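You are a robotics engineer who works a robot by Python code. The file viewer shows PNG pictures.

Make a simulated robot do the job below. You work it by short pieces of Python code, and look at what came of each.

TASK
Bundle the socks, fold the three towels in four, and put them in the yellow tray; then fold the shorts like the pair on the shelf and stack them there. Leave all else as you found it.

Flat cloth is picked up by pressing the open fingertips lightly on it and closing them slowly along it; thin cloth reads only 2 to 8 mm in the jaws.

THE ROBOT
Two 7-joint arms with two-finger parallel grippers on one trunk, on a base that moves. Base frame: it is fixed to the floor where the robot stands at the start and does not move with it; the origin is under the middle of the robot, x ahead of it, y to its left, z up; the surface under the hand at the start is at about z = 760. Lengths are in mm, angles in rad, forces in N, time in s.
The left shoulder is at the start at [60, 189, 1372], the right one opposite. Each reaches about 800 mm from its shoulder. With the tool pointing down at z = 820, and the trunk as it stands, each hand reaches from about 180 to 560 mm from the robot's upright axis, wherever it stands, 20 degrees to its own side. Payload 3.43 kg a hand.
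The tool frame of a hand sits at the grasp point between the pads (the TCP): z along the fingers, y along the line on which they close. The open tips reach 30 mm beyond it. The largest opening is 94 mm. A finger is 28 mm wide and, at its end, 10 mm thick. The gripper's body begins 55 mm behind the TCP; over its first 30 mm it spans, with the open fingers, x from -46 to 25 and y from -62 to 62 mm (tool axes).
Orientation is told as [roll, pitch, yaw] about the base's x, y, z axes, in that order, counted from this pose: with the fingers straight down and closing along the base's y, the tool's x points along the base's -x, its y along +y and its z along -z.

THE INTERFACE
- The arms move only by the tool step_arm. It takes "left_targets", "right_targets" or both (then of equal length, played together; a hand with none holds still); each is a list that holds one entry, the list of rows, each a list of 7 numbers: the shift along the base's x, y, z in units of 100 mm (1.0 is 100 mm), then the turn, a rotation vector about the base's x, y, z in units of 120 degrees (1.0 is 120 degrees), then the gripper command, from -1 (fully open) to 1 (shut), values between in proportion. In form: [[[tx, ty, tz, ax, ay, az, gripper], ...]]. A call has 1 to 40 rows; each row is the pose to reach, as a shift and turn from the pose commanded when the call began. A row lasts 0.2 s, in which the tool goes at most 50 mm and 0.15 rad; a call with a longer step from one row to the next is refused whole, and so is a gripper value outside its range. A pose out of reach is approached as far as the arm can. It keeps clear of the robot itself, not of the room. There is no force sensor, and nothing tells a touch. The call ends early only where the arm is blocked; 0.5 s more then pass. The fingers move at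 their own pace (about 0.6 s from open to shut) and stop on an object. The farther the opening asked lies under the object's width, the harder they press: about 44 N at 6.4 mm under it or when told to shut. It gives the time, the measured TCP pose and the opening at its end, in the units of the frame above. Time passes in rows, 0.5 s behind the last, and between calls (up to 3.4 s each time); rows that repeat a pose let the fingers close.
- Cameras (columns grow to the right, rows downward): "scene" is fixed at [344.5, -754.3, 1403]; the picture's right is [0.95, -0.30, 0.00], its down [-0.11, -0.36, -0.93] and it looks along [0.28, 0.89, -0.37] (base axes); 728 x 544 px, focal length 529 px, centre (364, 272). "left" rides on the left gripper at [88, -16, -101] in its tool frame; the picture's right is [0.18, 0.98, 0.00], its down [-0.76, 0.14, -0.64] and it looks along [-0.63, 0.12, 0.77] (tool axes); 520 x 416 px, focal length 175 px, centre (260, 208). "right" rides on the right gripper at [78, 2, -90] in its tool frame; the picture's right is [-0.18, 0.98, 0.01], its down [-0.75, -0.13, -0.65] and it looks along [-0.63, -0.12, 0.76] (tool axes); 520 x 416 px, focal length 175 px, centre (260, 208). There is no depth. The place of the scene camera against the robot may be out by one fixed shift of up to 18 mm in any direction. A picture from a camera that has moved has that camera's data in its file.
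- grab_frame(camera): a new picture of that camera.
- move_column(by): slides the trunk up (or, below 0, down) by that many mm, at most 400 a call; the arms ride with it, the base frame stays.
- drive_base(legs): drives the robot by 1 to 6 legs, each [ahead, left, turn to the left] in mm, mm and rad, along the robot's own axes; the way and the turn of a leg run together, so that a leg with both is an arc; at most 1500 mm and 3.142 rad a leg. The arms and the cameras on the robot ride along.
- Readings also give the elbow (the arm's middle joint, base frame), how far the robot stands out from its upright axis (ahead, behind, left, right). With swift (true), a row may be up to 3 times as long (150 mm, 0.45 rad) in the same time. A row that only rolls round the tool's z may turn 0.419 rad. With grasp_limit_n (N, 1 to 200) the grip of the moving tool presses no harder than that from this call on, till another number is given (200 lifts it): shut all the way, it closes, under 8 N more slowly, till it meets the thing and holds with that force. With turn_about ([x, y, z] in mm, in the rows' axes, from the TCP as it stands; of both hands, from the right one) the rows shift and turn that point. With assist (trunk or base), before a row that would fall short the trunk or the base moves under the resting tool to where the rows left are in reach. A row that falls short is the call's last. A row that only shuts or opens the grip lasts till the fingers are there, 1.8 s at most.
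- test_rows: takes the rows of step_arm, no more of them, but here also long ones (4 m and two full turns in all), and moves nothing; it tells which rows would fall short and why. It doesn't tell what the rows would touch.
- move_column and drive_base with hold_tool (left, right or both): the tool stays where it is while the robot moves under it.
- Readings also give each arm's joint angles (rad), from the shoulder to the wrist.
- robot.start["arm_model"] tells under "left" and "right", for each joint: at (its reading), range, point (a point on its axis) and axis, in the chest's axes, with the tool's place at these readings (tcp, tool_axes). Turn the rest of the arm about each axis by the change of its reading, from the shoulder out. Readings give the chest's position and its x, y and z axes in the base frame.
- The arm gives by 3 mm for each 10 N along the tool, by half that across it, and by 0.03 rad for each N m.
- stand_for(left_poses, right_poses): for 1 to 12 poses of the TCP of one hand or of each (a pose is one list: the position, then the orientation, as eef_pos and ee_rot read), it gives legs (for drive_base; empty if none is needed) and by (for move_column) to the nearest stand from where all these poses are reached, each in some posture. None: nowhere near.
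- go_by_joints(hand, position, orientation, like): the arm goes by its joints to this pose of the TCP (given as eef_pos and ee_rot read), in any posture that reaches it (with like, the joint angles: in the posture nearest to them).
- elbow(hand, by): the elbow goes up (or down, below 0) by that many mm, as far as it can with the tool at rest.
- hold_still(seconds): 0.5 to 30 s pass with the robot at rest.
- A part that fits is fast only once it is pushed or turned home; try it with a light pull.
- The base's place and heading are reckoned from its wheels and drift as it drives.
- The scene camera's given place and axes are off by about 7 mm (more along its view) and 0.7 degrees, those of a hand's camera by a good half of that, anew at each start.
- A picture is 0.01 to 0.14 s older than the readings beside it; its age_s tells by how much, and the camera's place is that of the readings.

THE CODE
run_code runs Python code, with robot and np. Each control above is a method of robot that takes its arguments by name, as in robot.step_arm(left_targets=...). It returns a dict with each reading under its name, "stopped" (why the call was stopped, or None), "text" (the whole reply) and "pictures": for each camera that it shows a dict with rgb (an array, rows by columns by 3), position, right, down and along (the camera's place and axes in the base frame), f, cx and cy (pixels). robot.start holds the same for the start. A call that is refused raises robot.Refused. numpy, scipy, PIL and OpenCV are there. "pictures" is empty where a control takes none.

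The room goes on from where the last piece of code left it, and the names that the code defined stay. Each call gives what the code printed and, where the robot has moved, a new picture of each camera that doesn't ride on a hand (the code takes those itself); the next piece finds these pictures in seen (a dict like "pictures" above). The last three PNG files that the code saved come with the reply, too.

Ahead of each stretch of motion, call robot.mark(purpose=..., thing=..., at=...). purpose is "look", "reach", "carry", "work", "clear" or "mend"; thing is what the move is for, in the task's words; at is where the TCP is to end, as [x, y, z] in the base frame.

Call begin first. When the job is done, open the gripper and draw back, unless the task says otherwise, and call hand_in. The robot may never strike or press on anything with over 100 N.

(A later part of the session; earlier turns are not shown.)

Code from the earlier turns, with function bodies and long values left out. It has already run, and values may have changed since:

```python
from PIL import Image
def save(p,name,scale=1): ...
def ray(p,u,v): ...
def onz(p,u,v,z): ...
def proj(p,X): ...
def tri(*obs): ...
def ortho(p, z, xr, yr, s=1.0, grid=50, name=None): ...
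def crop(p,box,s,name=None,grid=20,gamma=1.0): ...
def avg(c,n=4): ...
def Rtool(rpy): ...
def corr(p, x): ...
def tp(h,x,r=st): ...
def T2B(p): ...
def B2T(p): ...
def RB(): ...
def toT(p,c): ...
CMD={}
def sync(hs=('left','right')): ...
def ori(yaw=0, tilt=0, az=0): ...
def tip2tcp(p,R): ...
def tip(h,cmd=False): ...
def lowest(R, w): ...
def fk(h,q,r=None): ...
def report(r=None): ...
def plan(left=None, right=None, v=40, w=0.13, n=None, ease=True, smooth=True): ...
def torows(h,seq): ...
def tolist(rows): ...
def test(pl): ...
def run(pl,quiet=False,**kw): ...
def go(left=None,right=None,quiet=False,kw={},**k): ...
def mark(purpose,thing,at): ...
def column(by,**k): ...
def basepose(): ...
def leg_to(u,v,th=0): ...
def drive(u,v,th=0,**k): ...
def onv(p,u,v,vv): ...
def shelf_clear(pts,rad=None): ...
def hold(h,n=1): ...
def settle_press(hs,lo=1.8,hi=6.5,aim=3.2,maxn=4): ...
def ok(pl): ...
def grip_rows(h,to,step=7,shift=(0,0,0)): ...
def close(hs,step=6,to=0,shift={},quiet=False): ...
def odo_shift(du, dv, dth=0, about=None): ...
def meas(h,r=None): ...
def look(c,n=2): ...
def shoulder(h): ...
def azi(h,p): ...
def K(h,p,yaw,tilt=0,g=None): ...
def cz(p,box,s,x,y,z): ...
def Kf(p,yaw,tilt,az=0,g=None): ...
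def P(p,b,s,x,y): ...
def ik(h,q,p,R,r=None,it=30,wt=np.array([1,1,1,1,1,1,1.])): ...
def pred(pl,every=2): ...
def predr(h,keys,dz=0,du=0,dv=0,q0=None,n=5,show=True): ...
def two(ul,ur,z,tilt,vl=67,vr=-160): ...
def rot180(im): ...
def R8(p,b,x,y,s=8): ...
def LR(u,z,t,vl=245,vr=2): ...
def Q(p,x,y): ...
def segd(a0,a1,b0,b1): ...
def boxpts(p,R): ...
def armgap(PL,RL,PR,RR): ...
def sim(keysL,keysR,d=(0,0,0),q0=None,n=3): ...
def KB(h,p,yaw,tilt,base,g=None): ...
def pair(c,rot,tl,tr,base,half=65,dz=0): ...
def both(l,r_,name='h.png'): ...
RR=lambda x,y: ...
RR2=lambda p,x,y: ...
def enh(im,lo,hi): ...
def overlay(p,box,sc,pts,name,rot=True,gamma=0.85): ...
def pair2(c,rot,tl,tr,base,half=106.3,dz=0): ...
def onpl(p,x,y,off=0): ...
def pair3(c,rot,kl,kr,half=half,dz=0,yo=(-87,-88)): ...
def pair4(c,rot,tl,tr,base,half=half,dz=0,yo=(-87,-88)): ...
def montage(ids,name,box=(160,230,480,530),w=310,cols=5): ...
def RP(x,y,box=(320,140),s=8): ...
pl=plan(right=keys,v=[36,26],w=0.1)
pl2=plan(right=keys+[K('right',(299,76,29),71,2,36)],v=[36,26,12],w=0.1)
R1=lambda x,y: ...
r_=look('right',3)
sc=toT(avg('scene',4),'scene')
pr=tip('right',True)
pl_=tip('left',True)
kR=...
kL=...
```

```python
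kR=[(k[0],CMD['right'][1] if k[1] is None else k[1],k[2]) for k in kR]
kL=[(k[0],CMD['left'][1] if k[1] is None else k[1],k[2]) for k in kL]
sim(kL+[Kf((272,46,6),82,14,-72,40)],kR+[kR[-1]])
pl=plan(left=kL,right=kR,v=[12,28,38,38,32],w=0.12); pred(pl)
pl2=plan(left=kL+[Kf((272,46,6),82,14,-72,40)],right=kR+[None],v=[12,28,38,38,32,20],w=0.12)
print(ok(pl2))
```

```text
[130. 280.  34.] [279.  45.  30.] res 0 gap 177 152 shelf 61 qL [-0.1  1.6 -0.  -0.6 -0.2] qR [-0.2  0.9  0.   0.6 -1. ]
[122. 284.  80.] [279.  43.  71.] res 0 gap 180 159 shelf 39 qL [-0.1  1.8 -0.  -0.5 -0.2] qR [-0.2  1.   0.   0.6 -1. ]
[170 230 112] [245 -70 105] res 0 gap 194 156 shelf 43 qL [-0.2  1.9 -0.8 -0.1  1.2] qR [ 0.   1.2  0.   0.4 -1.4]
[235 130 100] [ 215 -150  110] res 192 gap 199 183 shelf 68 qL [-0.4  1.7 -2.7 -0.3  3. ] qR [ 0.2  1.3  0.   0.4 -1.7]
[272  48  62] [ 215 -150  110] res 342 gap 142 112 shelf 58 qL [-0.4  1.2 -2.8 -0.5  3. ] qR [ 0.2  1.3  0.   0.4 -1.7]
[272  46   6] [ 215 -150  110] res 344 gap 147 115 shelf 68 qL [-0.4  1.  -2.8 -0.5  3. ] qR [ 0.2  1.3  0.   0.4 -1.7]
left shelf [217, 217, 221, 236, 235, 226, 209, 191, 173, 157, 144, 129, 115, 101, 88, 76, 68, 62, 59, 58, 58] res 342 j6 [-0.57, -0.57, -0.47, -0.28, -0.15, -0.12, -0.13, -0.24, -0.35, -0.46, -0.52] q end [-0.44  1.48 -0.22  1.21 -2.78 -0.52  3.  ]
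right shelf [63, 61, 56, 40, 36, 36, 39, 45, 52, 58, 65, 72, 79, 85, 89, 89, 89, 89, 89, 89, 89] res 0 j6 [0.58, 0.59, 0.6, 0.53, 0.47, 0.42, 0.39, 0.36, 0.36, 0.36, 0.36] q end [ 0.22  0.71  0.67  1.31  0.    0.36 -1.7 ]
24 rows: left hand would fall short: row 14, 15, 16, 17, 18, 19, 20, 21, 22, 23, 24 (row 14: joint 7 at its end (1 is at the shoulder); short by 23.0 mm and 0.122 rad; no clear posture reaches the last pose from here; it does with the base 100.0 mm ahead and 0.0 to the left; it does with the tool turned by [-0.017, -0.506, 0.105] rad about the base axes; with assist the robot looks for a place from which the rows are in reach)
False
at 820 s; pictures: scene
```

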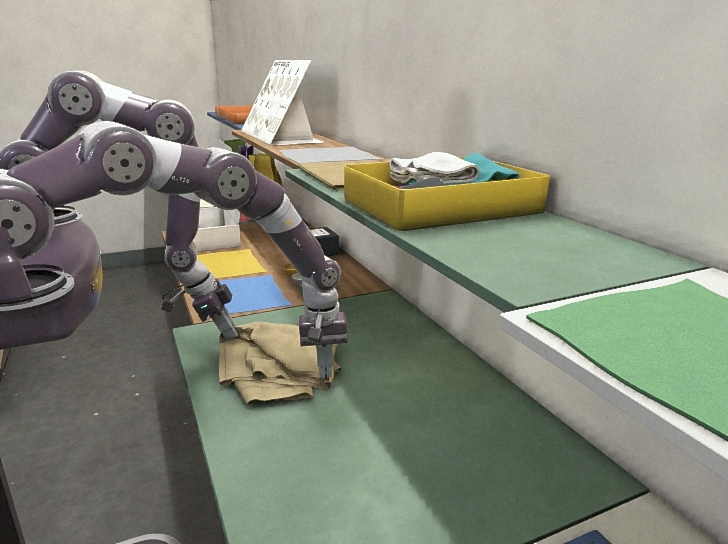

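```python
kL=kL[:2]+[K('left',(170,235,110),10,9,40),K('left',(235,135,98),50,8,40),Kf((272,48,62),82,14,-66,40)]
kR[1]=K('right',pr+[2,-6,38],72,5,36)
sim(kL+[Kf((272,46,6),82,14,-66,40)],kR+[kR[-1]])
pl=plan(left=kL,right=kR,v=[12,28,38,38,32],w=0.12); pred(pl)
pl2=plan(left=kL+[Kf((272,46,6),82,14,-66,40)],right=kR+[None],v=[12,28,38,38,32,20],w=0.12)
if ok(pl2) and ok(pl):
    mark('reach','shorts',(270,52,35))
    run(pl)
    l=look('left',3); r_=look('right',3); both(l,r_)
    Image.fromarray(l['rgb']).rotate(180).crop((110,150,410,400)).resize((1350,1125),Image.BICUBIC).save('a.png')
    sc=toT(avg('scene',4),'scene'); crop(sc,(200,280,400,430),6,'s.png',grid=20,gamma=0.8)
```

```text
[130. 280.  34.] [279.  45.  30.] res 0 gap 177 152 shelf 61 qL [-0.1  1.6 -0.  -0.6 -0.2] qR [-0.2  0.9  0.   0.6 -1. ]
[122. 284.  80.] [275.  41.  69.] res 0 gap 181 157 shelf 52 qL [-0.1  1.8 -0.  -0.5 -0.2] qR [-0.2  1.   0.   0.5 -1.1]
[170 235 110] [245 -70 105] res 0 gap 190 153 shelf 53 qL [-0.2  1.9  0.2  0.   0.2] qR [ 0.   1.2  0.   0.4 -1.4]
[235 135  98] [ 215 -150  110] res 0 gap 152 141 shelf 68 qL [-0.4  1.7 -0.   0.3  1.3] qR [ 0.2  1.3  0.   0.4 -1.7]
[272  48  62] [ 215 -150  110] res 0 gap 96 76 shelf 62 qL [-0.5  1.3  0.3  0.5  1.6] qR [ 0.2  1.3  0.   0.4 -1.7]
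[272  46   6] [ 215 -150  110] res 0 gap 102 77 shelf 72 qL [-0.5  1.1  0.3  0.5  1.6] qR [ 0.2  1.3  0.   0.4 -1.7]
left shelf [217, 217, 221, 236, 233, 220, 197, 174, 151, 138, 126, 115, 103, 92, 83, 73, 66, 62, 60, 61, 62] res 0 j6 [-0.57, -0.57, -0.45, -0.18, -0.01, 0.08, 0.19, 0.3, 0.39, 0.46, 0.49] q end [-0.45  1.54 -0.34  1.3   0.34  0.49  1.59]
right shelf [63, 61, 59, 52, 49, 49, 50, 53, 58, 63, 70, 76, 82, 87, 89, 89, 89, 89, 89, 89, 89] res 0 j6 [0.58, 0.56, 0.5, 0.47, 0.44, 0.41, 0.38, 0.36, 0.36, 0.36, 0.36] q end [ 0.22  0.71  0.67  1.31  0.    0.36 -1.7 ]
24 rows: every row is in reach
21 rows: every row is in reach
left tip [272.1  48.3  61.8] err [-0.   0.3 -0.2] [-0.    -0.005  0.002] open 40.0 elbow [ 77. 182. 495.] shelf 64 q [-0.45  1.42 -0.14  1.23  0.35  0.46  1.58]
right tip [ 215.2 -148.1  109.3] err [ 0.2  1.7 -0.7] [0.007 0.002 0.004] open 36.4 elbow [  50. -114.  576.] shelf 91 q [ 0.22  0.71  0.67  1.32  0.01  0.35 -1.72]
t 825.4 base [-273.  134.] -0.001 shoulder z 458
at 825 s; pictures: scene, h.png, a.png, s.png
```

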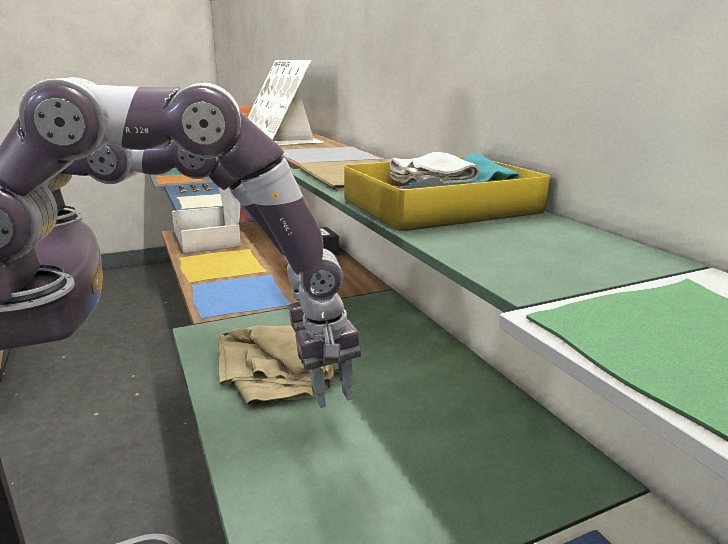

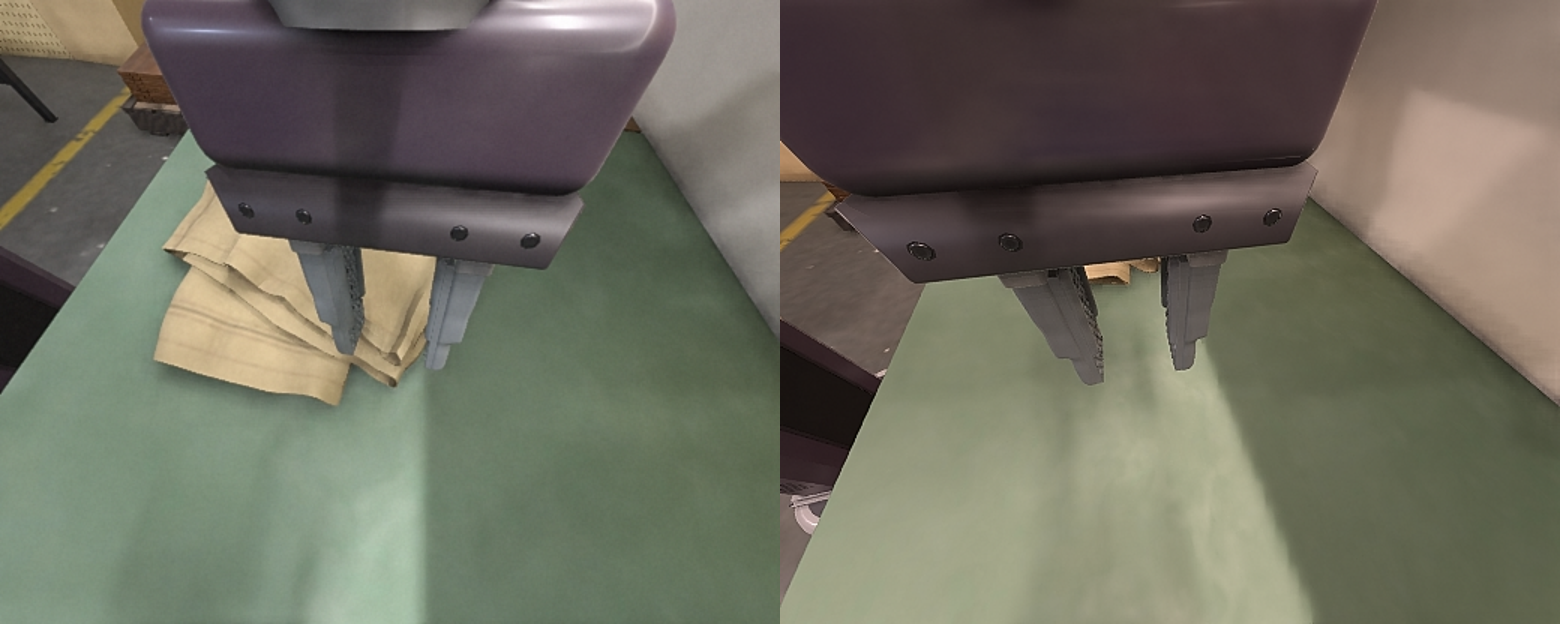

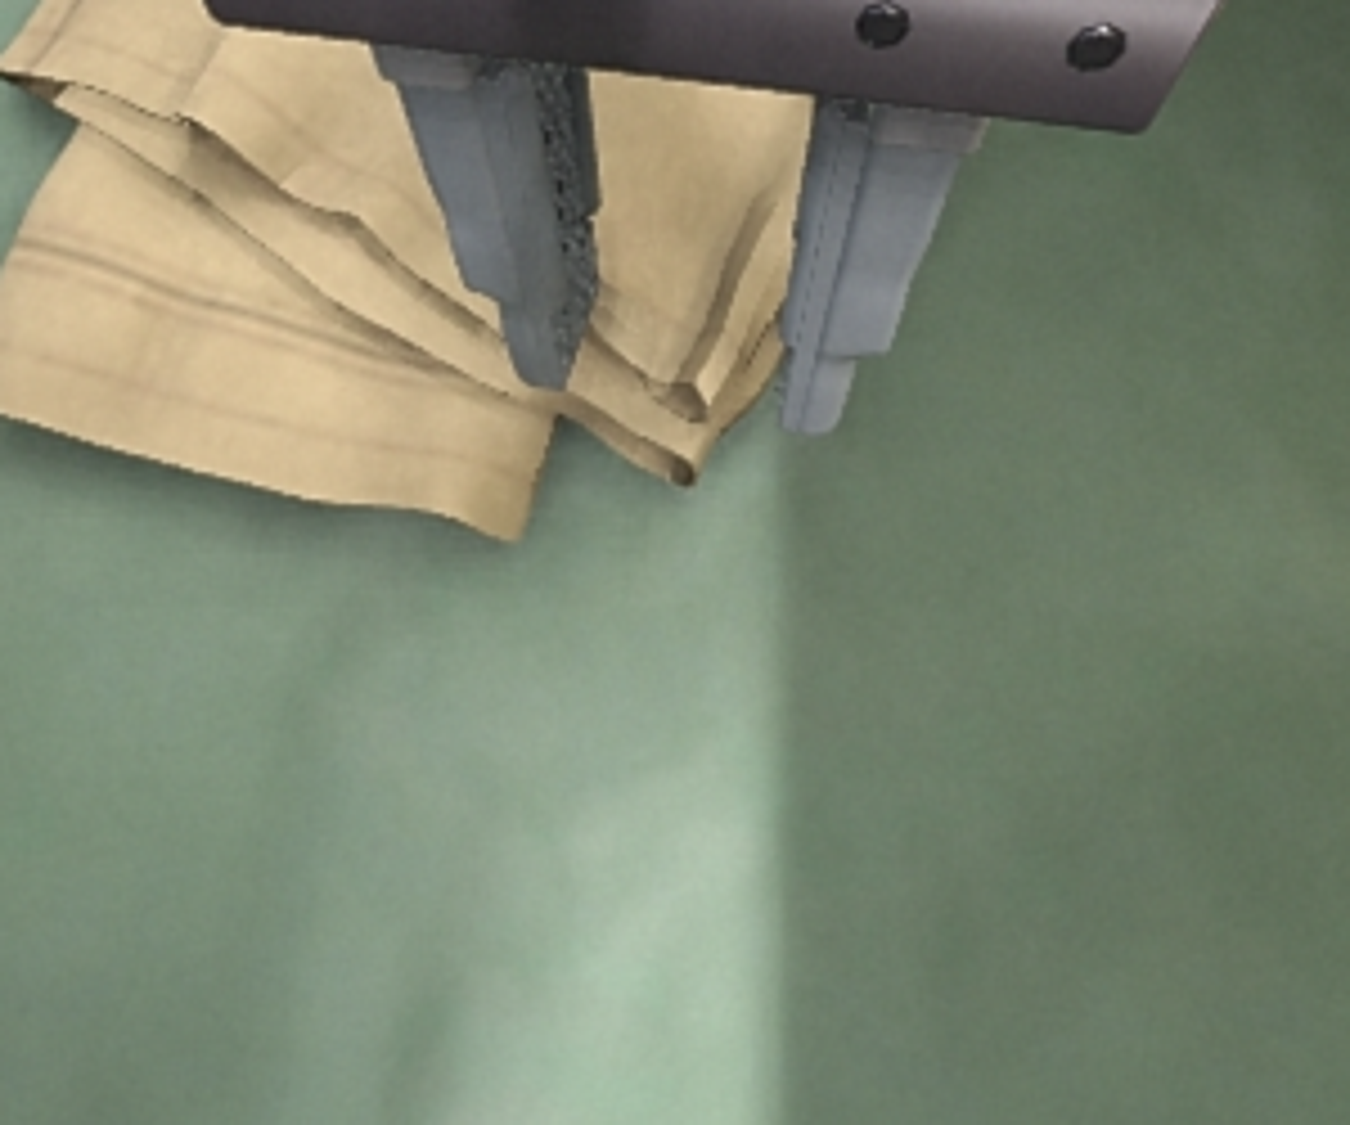

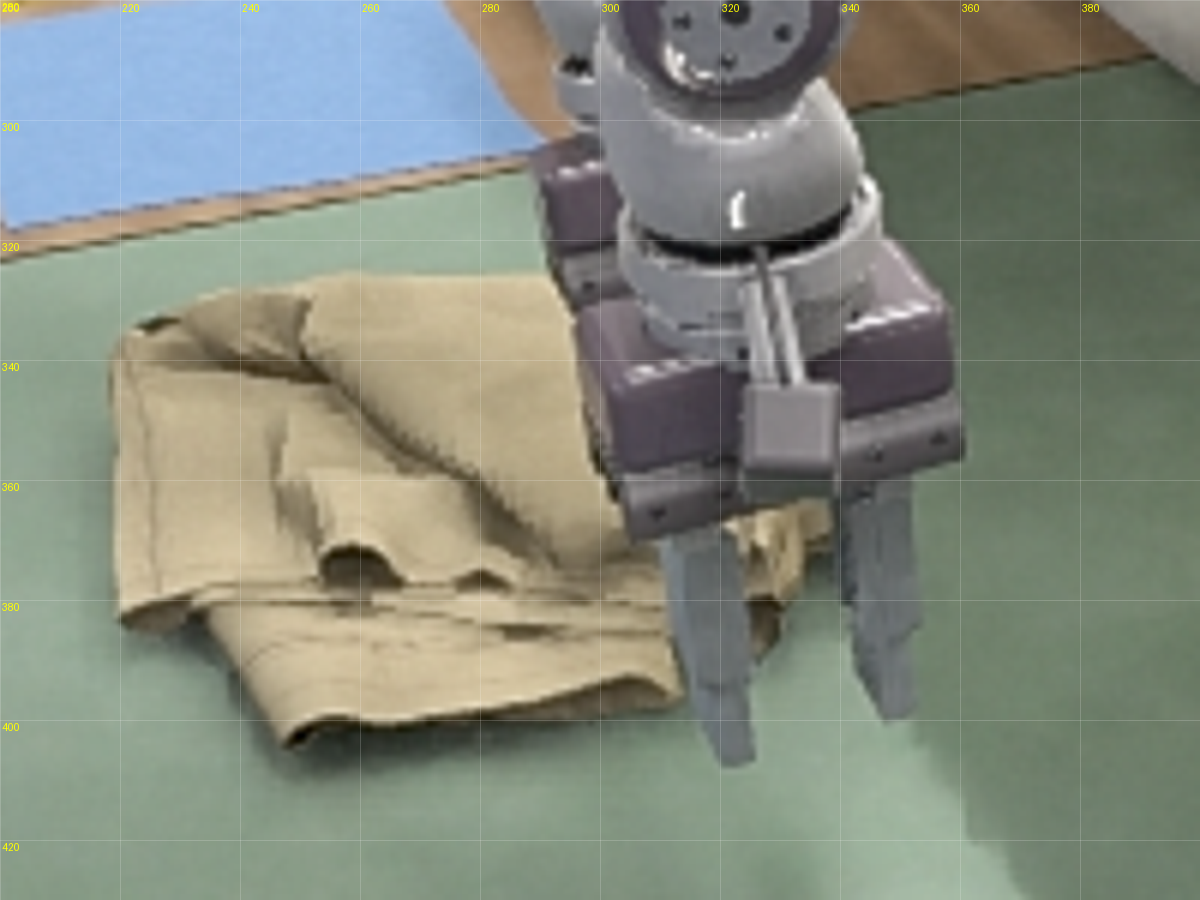

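```python
for z in (24,30,36): print('O',z,onz(l,*R1(705,408),z).round(1),onz(l,*R1(690,383),z).round(1))
for z in (10,18,24): print('I',z,onz(l,*R1(695,478),z).round(1),onz(l,*R1(688,458),z).round(1))
print('I band',onz(l,*R1(518,542),4).round(1))
Image.fromarray(r_['rgb']).rotate(180).crop((195,160,275,200)).resize((1440,720),Image.BICUBIC).save('a.png')
crop(sc,(305,355,345,400),22,'s.png',grid=5,gamma=0.8)
```

```text
O 24 [278.6  46.2  24. ] [274.6  52.1  24. ]
O 30 [277.9  44.5  30. ] [274.1  50.2  30. ]
O 36 [277.2  42.7  36. ] [273.5  48.3  36. ]
I 10 [278.4  32.2  10. ] [276.4  37.   10. ]
I 18 [277.5  30.6  18. ] [275.6  35.2  18. ]
I 24 [276.9  29.4  24. ] [275.   33.9  24. ]
I band [236.4  14.9   4. ]
at 825 s; pictures: a.png, s.png
```

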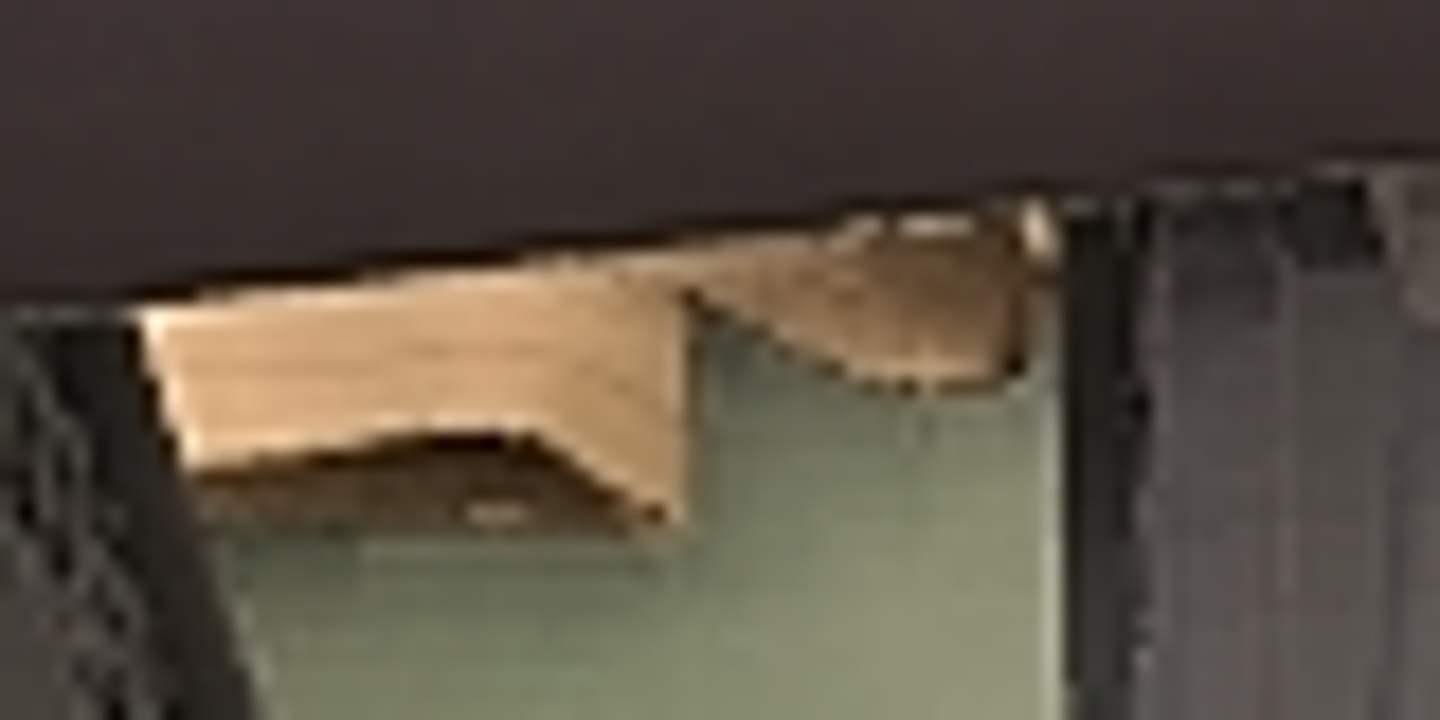

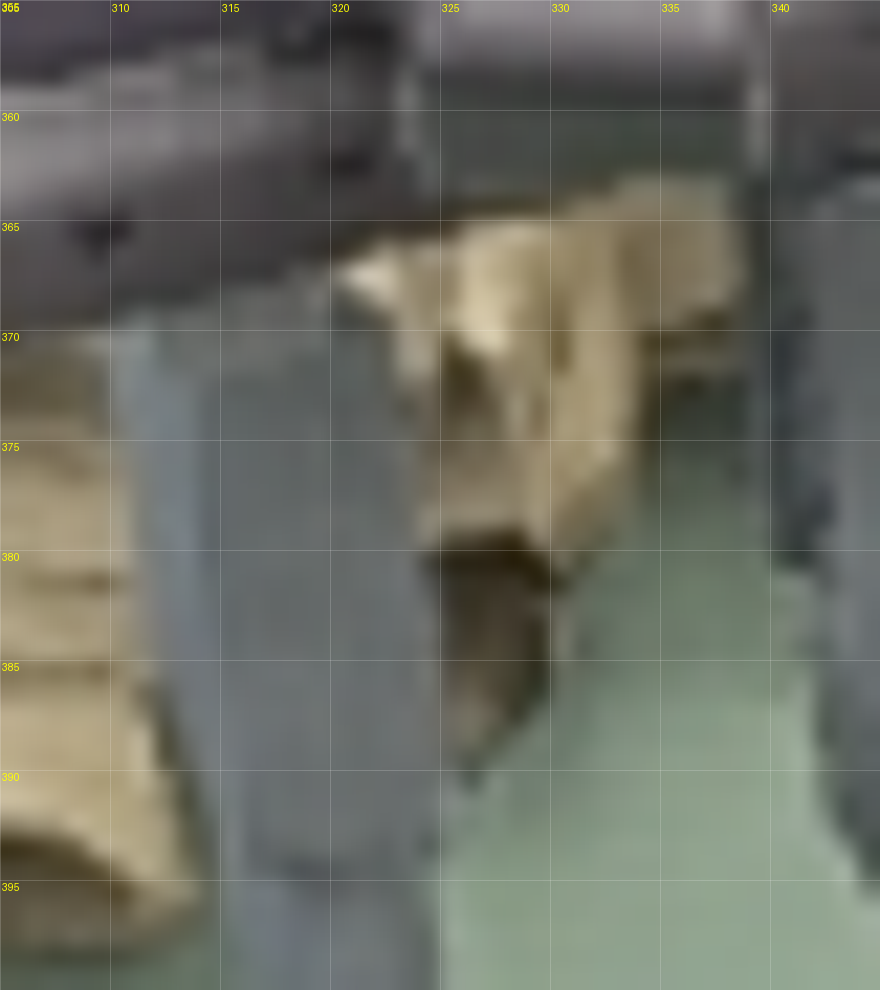

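```python
kL=[Kf((279,64,43),78,12,-108,36),Kf((275,52,22),78,12,-116,36),Kf((275,51,8),78,12,-116,36)]
pl=plan(left=kL,v=[16,10,10],w=0.08); pred(pl)
if ok(pl):
    run(pl)
    l=look('left',3)
    Image.fromarray(l['rgb']).rotate(180).crop((160,170,360,320)).resize((1400,1050),Image.BICUBIC).save('a.png')
    sc=toT(avg('scene',4),'scene'); crop(sc,(290,340,360,410),14,'s.png',grid=10,gamma=0.8)
```

```text
left shelf [57, 49, 45, 51, 59, 68, 76, 80] res 34 j6 [0.54, 0.84, 0.94, 0.96] q end [-0.42  1.92 -0.22  0.37  0.24  0.96  1.66]
8 rows: left hand would fall short: row 7, 8 (row 7: joint 6 at its end (1 is at the shoulder); short by 8.0 mm and 0.0 rad; the last pose is in reach with the trunk moved by -50.0 mm; with assist the robot looks for a place from which the rows are in reach)
at 825 s; pictures: scene
```

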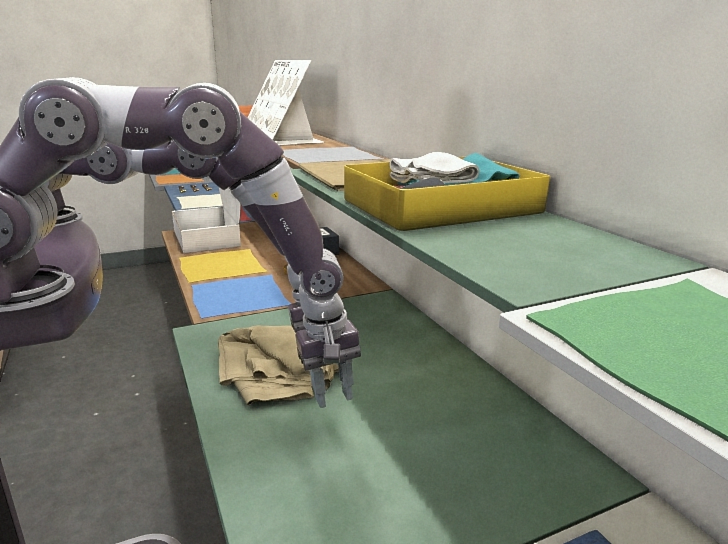

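```python
for az in (-100,-94,-88):
    kL=[Kf((279,64,43),80,13,az+8,36),Kf((275,52,22),80,13,az,36),Kf((275,51,7),80,13,az,36)]
    pl=plan(left=kL,v=[16,10,10],w=0.08); pred(pl)
    if ok(pl): break
else: raise SystemExit
print(az)
run(pl)
l=look('left',3)
Image.fromarray(l['rgb']).rotate(180).crop((160,170,360,320)).resize((1400,1050),Image.BICUBIC).save('a.png')
sc=toT(avg('scene',4),'scene'); crop(sc,(290,340,360,410),14,'s.png',grid=10,gamma=0.8)
```

```text
left shelf [58, 53, 52, 58, 63, 69, 74, 77] res 0 j6 [0.53, 0.71, 0.77, 0.81] q end [-0.42  1.77 -0.22  0.74  0.31  0.82  1.6 ]
8 rows: every row is in reach
-100
left tip [275.5  51.   11.2] err [ 0.4 -0.2  4.3] [ 0.005 -0.004 -0.   ] open 36.1 elbow [ 78. 193. 404.] shelf 74 q [-0.42  1.74 -0.21  0.78  0.3   0.8   1.6 ]
right tip [ 214.6 -148.4  110.4] err [-0.4  1.4  0.4] [0.007 0.001 0.004] open 36.4 elbow [  49. -114.  576.] shelf 91 q [ 0.22  0.71  0.67  1.32  0.02  0.36 -1.72]
t 827.2 base [-273.  134.] 0.001 shoulder z 458
at 827 s; pictures: scene, a.png, s.png
```

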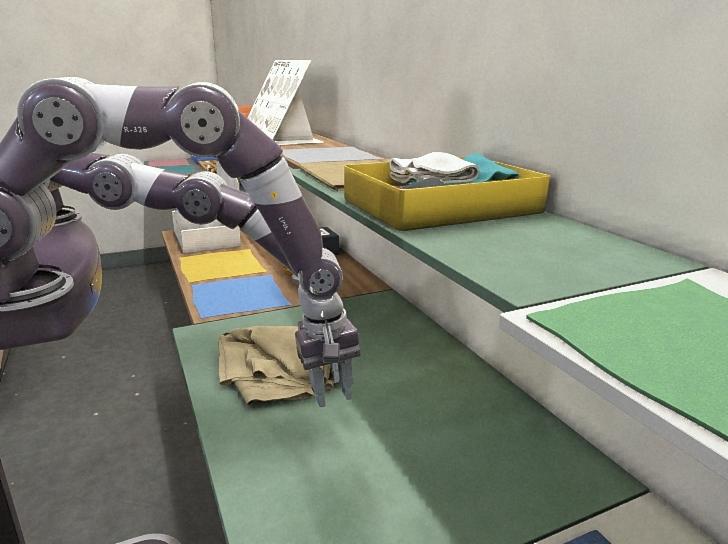

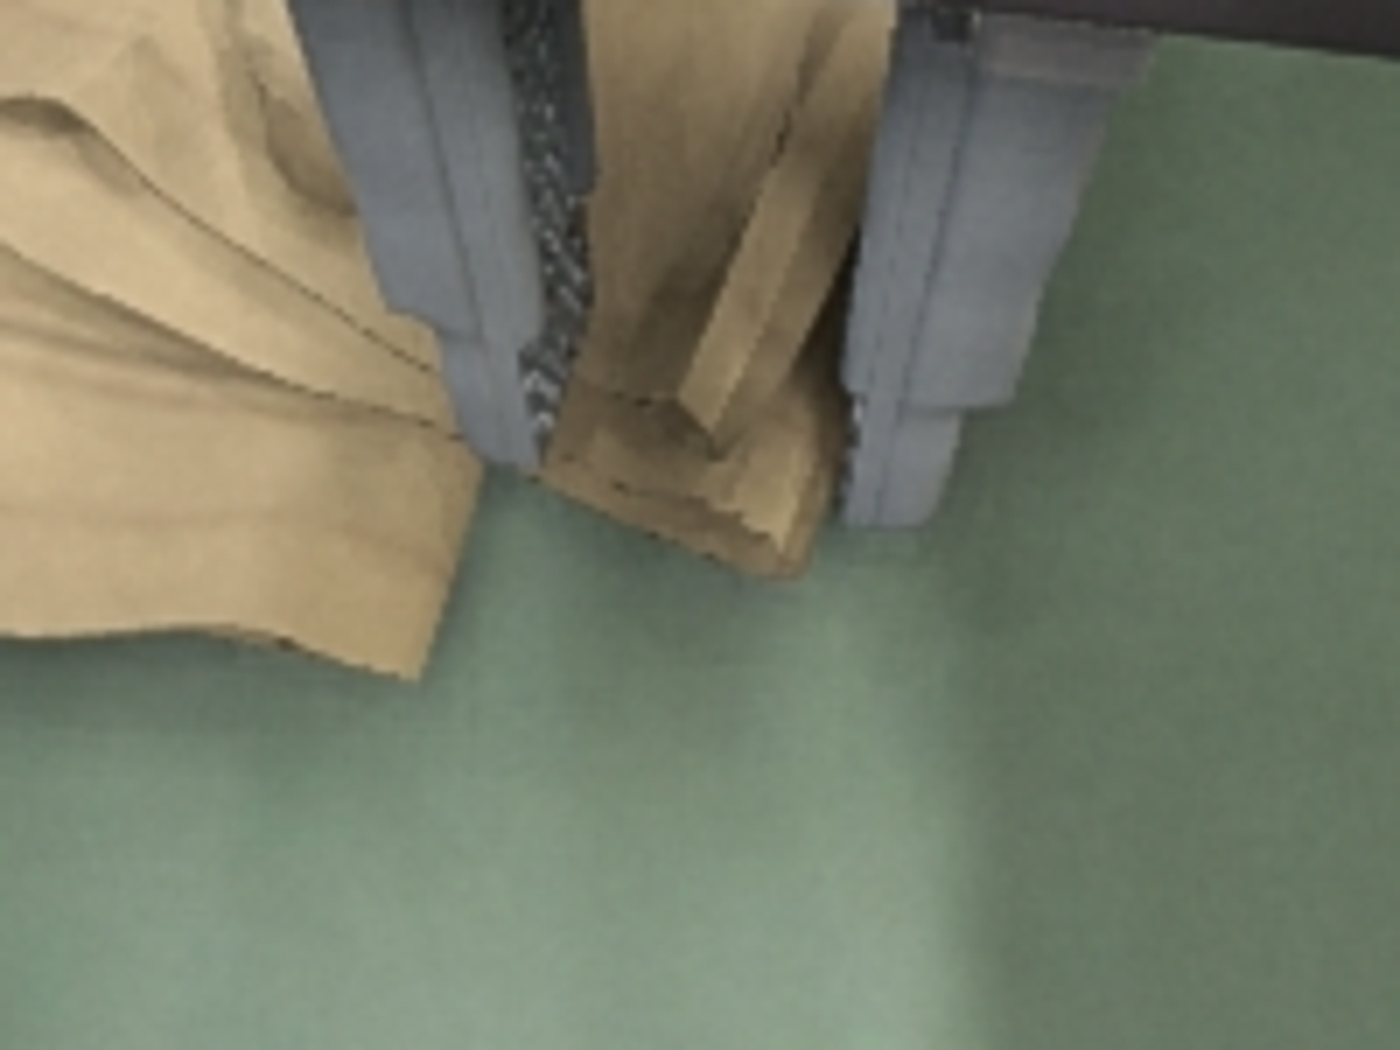

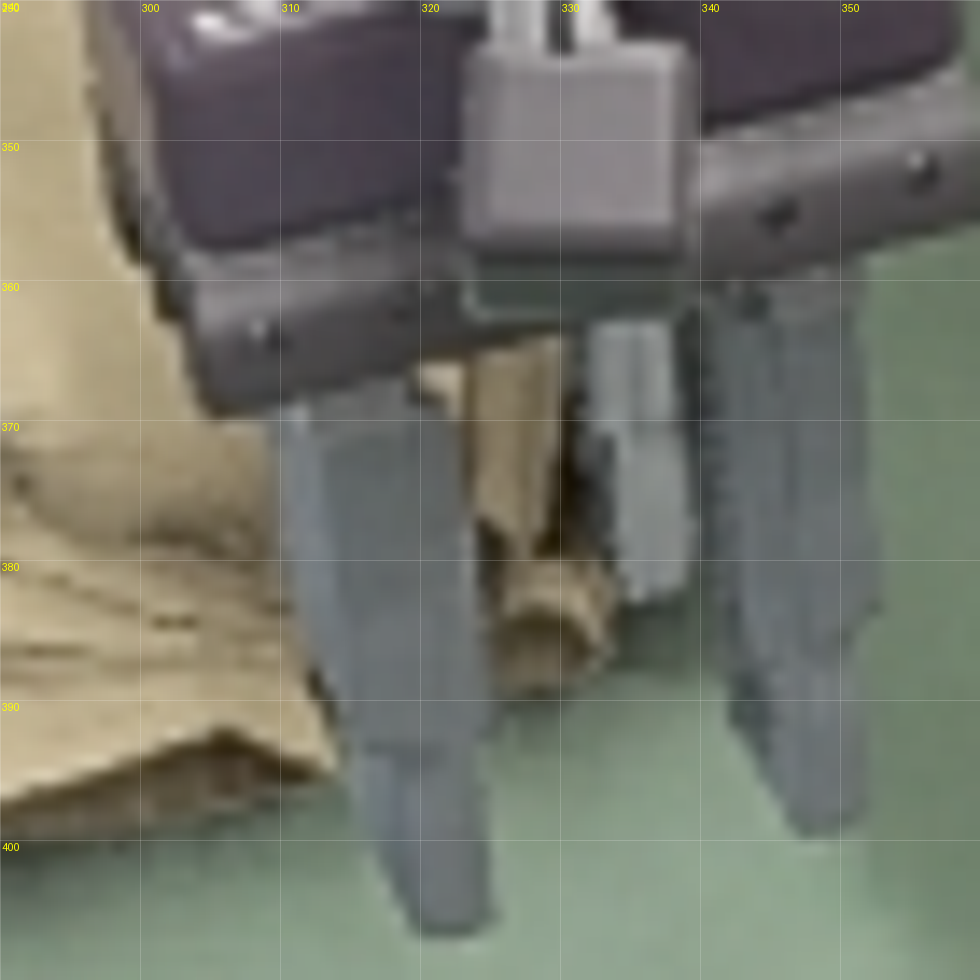

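```python
close(['left'],step=6,shift={'left':(-7,1,0.5)})
mark('work','shorts',(272,330,75))
go(left=[Kf((272,66,48),72,13,-85)],v=12,w=0.08)
l=look('left',3)
Image.fromarray(l['rgb']).rotate(180).crop((130,150,390,345)).resize((1400,1050),Image.BICUBIC).save('a.png')
sc=toT(avg('scene',4),'scene'); crop(sc,(270,330,360,410),12,'s.png',grid=10,gamma=0.8)
```

```text
left tip [270.7  51.5  10. ] err [ 2.5 -0.7  2.6] [ 0.006 -0.008 -0.002] open 2.9 elbow [ 79. 191. 414.] shelf 76 q [-0.42  1.7  -0.19  0.85  0.31  0.74  1.59]
right tip [ 215.  -148.8  110. ] err [0.1 1.  0. ] [0.007 0.002 0.004] open 36.4 elbow [  50. -114.  576.] shelf 91 q [ 0.22  0.71  0.67  1.32  0.01  0.36 -1.72]
t 828.8 base [-273.  134.] -0.001 shoulder z 458
left tip [272.9  66.   47.3] err [ 0.9 -0.  -0.7] [0.001 0.001 0.004] open 2.9 elbow [ 85. 196. 473.] shelf 56 q [-0.4   1.48 -0.13  1.11  0.36  0.6   1.37]
right tip [ 215.2 -148.8  110. ] err [0.2 0.9 0. ] [0.007 0.002 0.004] open 36.4 elbow [  50. -114.  576.] shelf 91 q [ 0.22  0.7   0.67  1.32  0.02  0.36 -1.72]
t 830.4 base [-273.  134.] -0.001 shoulder z 458
at 830 s; pictures: scene, a.png, s.png
```

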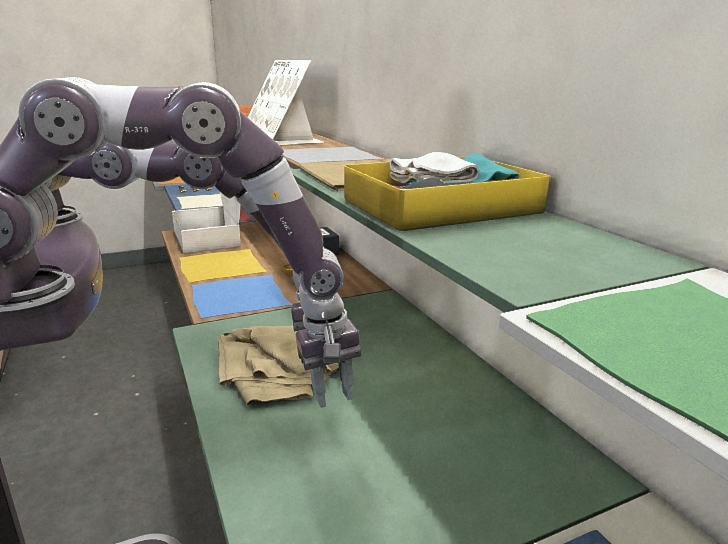

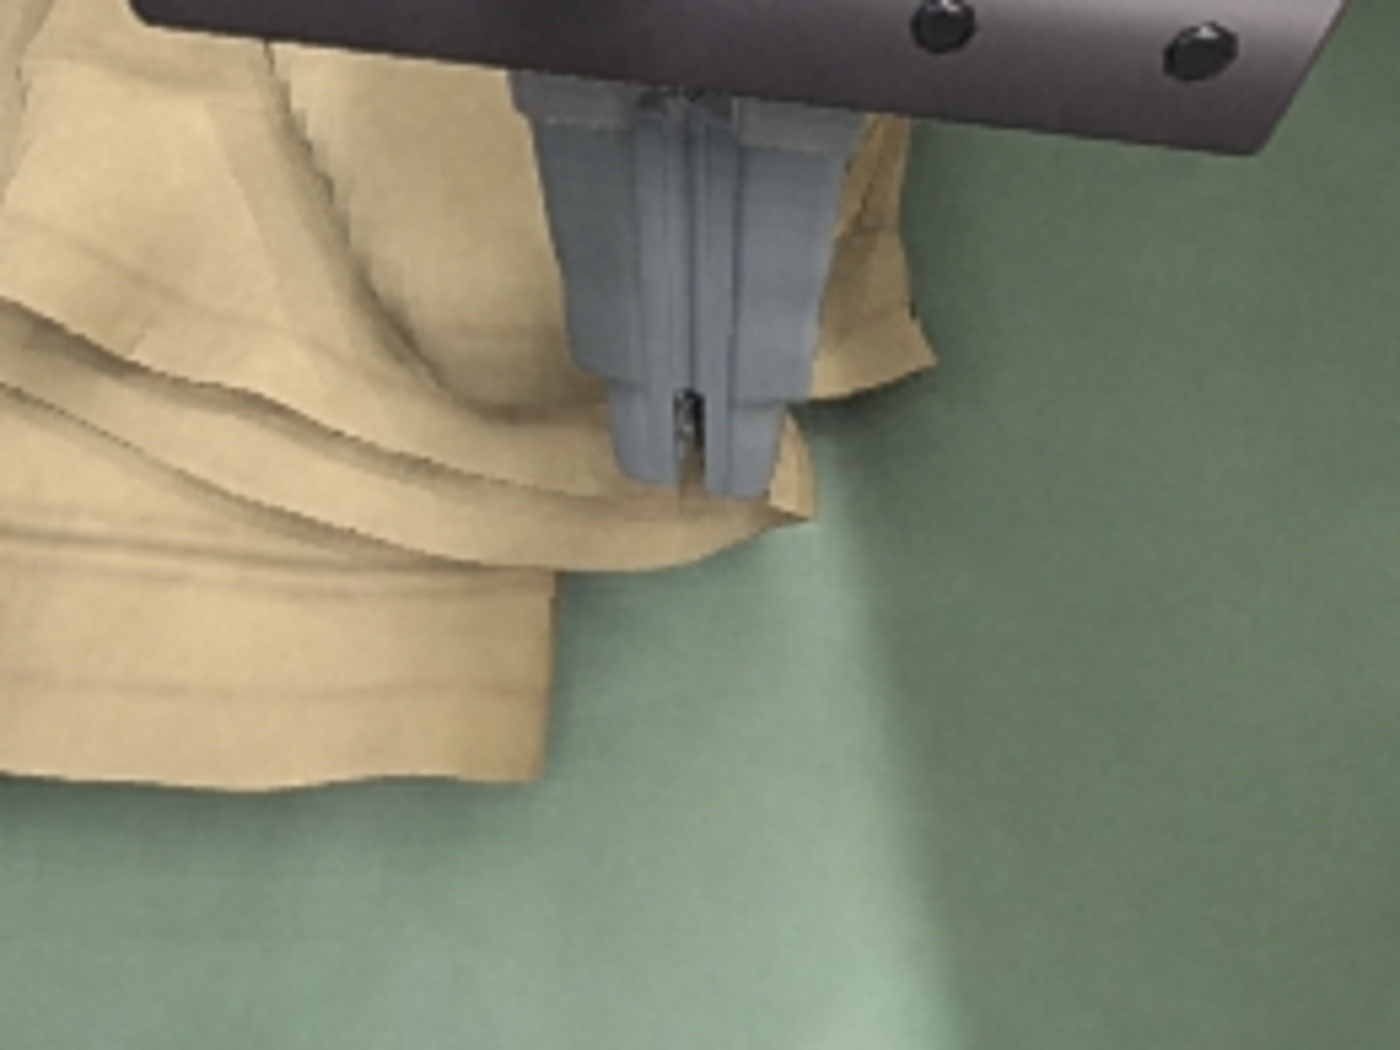

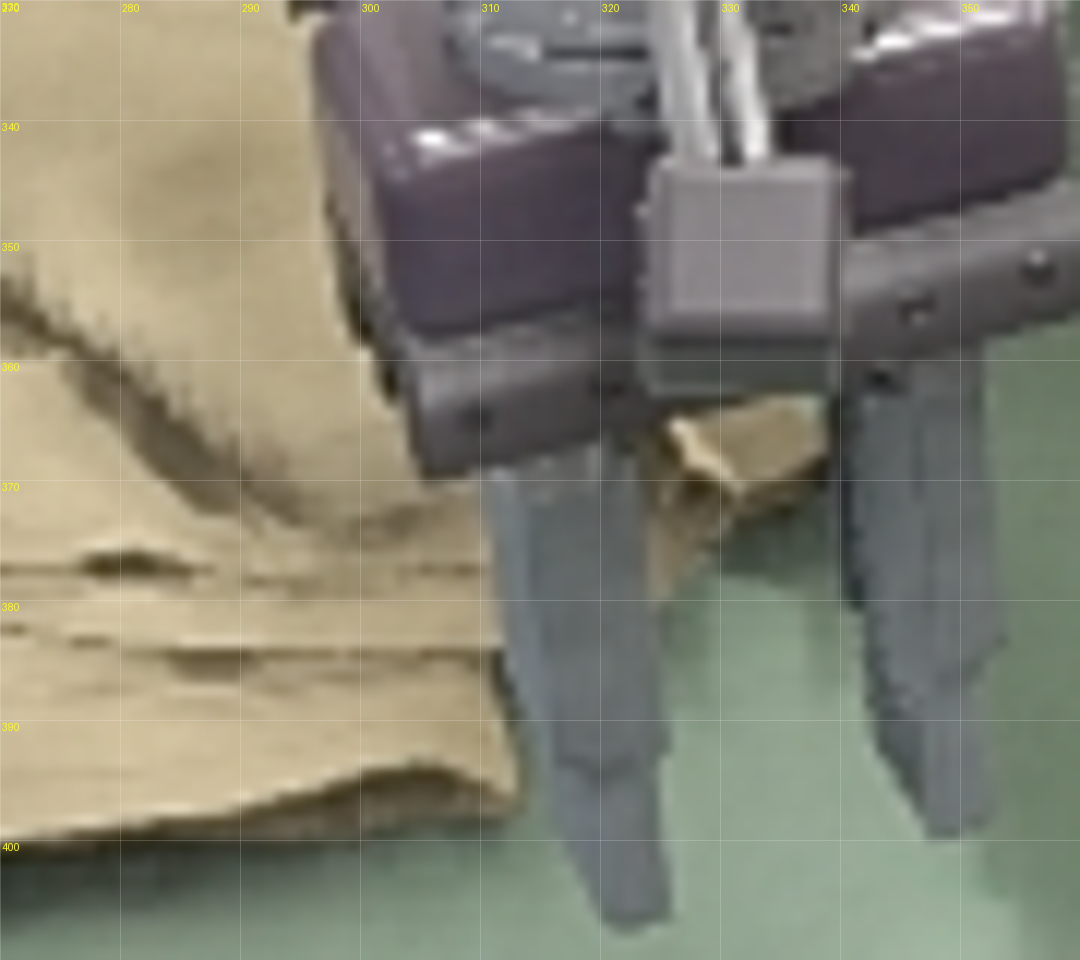

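```python
kL=[Kf((272,125,135),35,18,-45),Kf((275,210,175),-10,22,-20),Kf((278,300,150),-55,22,-5),Kf((280,345,95),-82,20,0)]
kR=[K('right',(215,-150,110),85,5,36)]*2+[K('right',(228,-70,98),82,4,36),K('right',(236,15,62),78,3,36)]
sim(kL,kR)
pl=plan(left=kL,right=kR,v=26,w=0.13); pred(pl)
if ok(pl):
    mark('work','shorts',(270,345,123))
    run(pl)
    l=look('left',2); r_=look('right',3); both(l,r_)
    Image.fromarray(r_['rgb']).rotate(180).crop((110,150,410,400)).resize((1350,1125),Image.BICUBIC).save('a.png')
    sc=toT(avg('scene',4),'scene'); crop(sc,(190,260,400,430),6,'s.png',grid=20,gamma=0.8)
```

```text
[272 125 135] [ 215 -150  110] res 0 gap 124 112 shelf 51 qL [-0.3  1.6  0.6  0.3  0.4] qR [ 0.2  1.3 -0.   0.4 -1.7]
[275 210 175] [ 215 -150  110] res 0 gap 214 205 shelf 60 qL [-0.2  1.7  0.7  0.1 -0.6] qR [ 0.2  1.3 -0.   0.4 -1.7]
[278 300 150] [228 -70  98] res 0 gap 254 249 shelf 67 qL [-0.   1.5  0.4  0.1 -1.3] qR [ 0.   1.3 -0.   0.4 -1.5]
[280 345  95] [236  15  62] res 0 gap 235 220 shelf 77 qL [ 0.1  1.2  0.2  0.1 -1.7] qR [-0.2  1.1 -0.   0.4 -1.2]
left shelf [53, 49, 47, 47, 52, 57, 58, 58, 59, 59, 60, 62, 65, 65, 65, 66, 68, 71, 75, 77, 80, 85, 89, 92] res 0 j6 [0.58, 0.46, 0.33, 0.25, 0.2, 0.14, 0.09, 0.09, 0.07, 0.06, 0.08, 0.08] q end [ 0.06  0.73  0.77  1.21  0.26  0.08 -1.74]
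right shelf [89, 89, 89, 89, 89, 89, 89, 89, 89, 89, 89, 89, 89, 88, 87, 84, 82, 79, 77, 76, 76, 77, 79, 80] res 0 j6 [0.36, 0.36, 0.36, 0.36, 0.36, 0.36, 0.36, 0.36, 0.37, 0.38, 0.39, 0.4] q end [-0.16  0.93  0.61  1.14 -0.    0.41 -1.2 ]
24 rows: every row is in reach
left tip [280.  344.8  94.3] err [ 0.2 -0.  -0.6] [-0.006  0.006 -0.003] open 2.9 elbow [ 54. 338. 553.] shelf 92 q [ 0.06  0.72  0.81  1.18  0.27  0.1  -1.76]
right tip [236.5  15.7  61.8] err [ 0.4  0.7 -0.2] [ 0.001 -0.004  0.006] open 36.4 elbow [ 73. -10. 526.] shelf 81 q [-0.16  0.92  0.63  1.13  0.    0.4  -1.21]
t 836.4 base [-273.  134.] 0.001 shoulder z 462
at 836 s; pictures: scene, h.png, a.png, s.png
```

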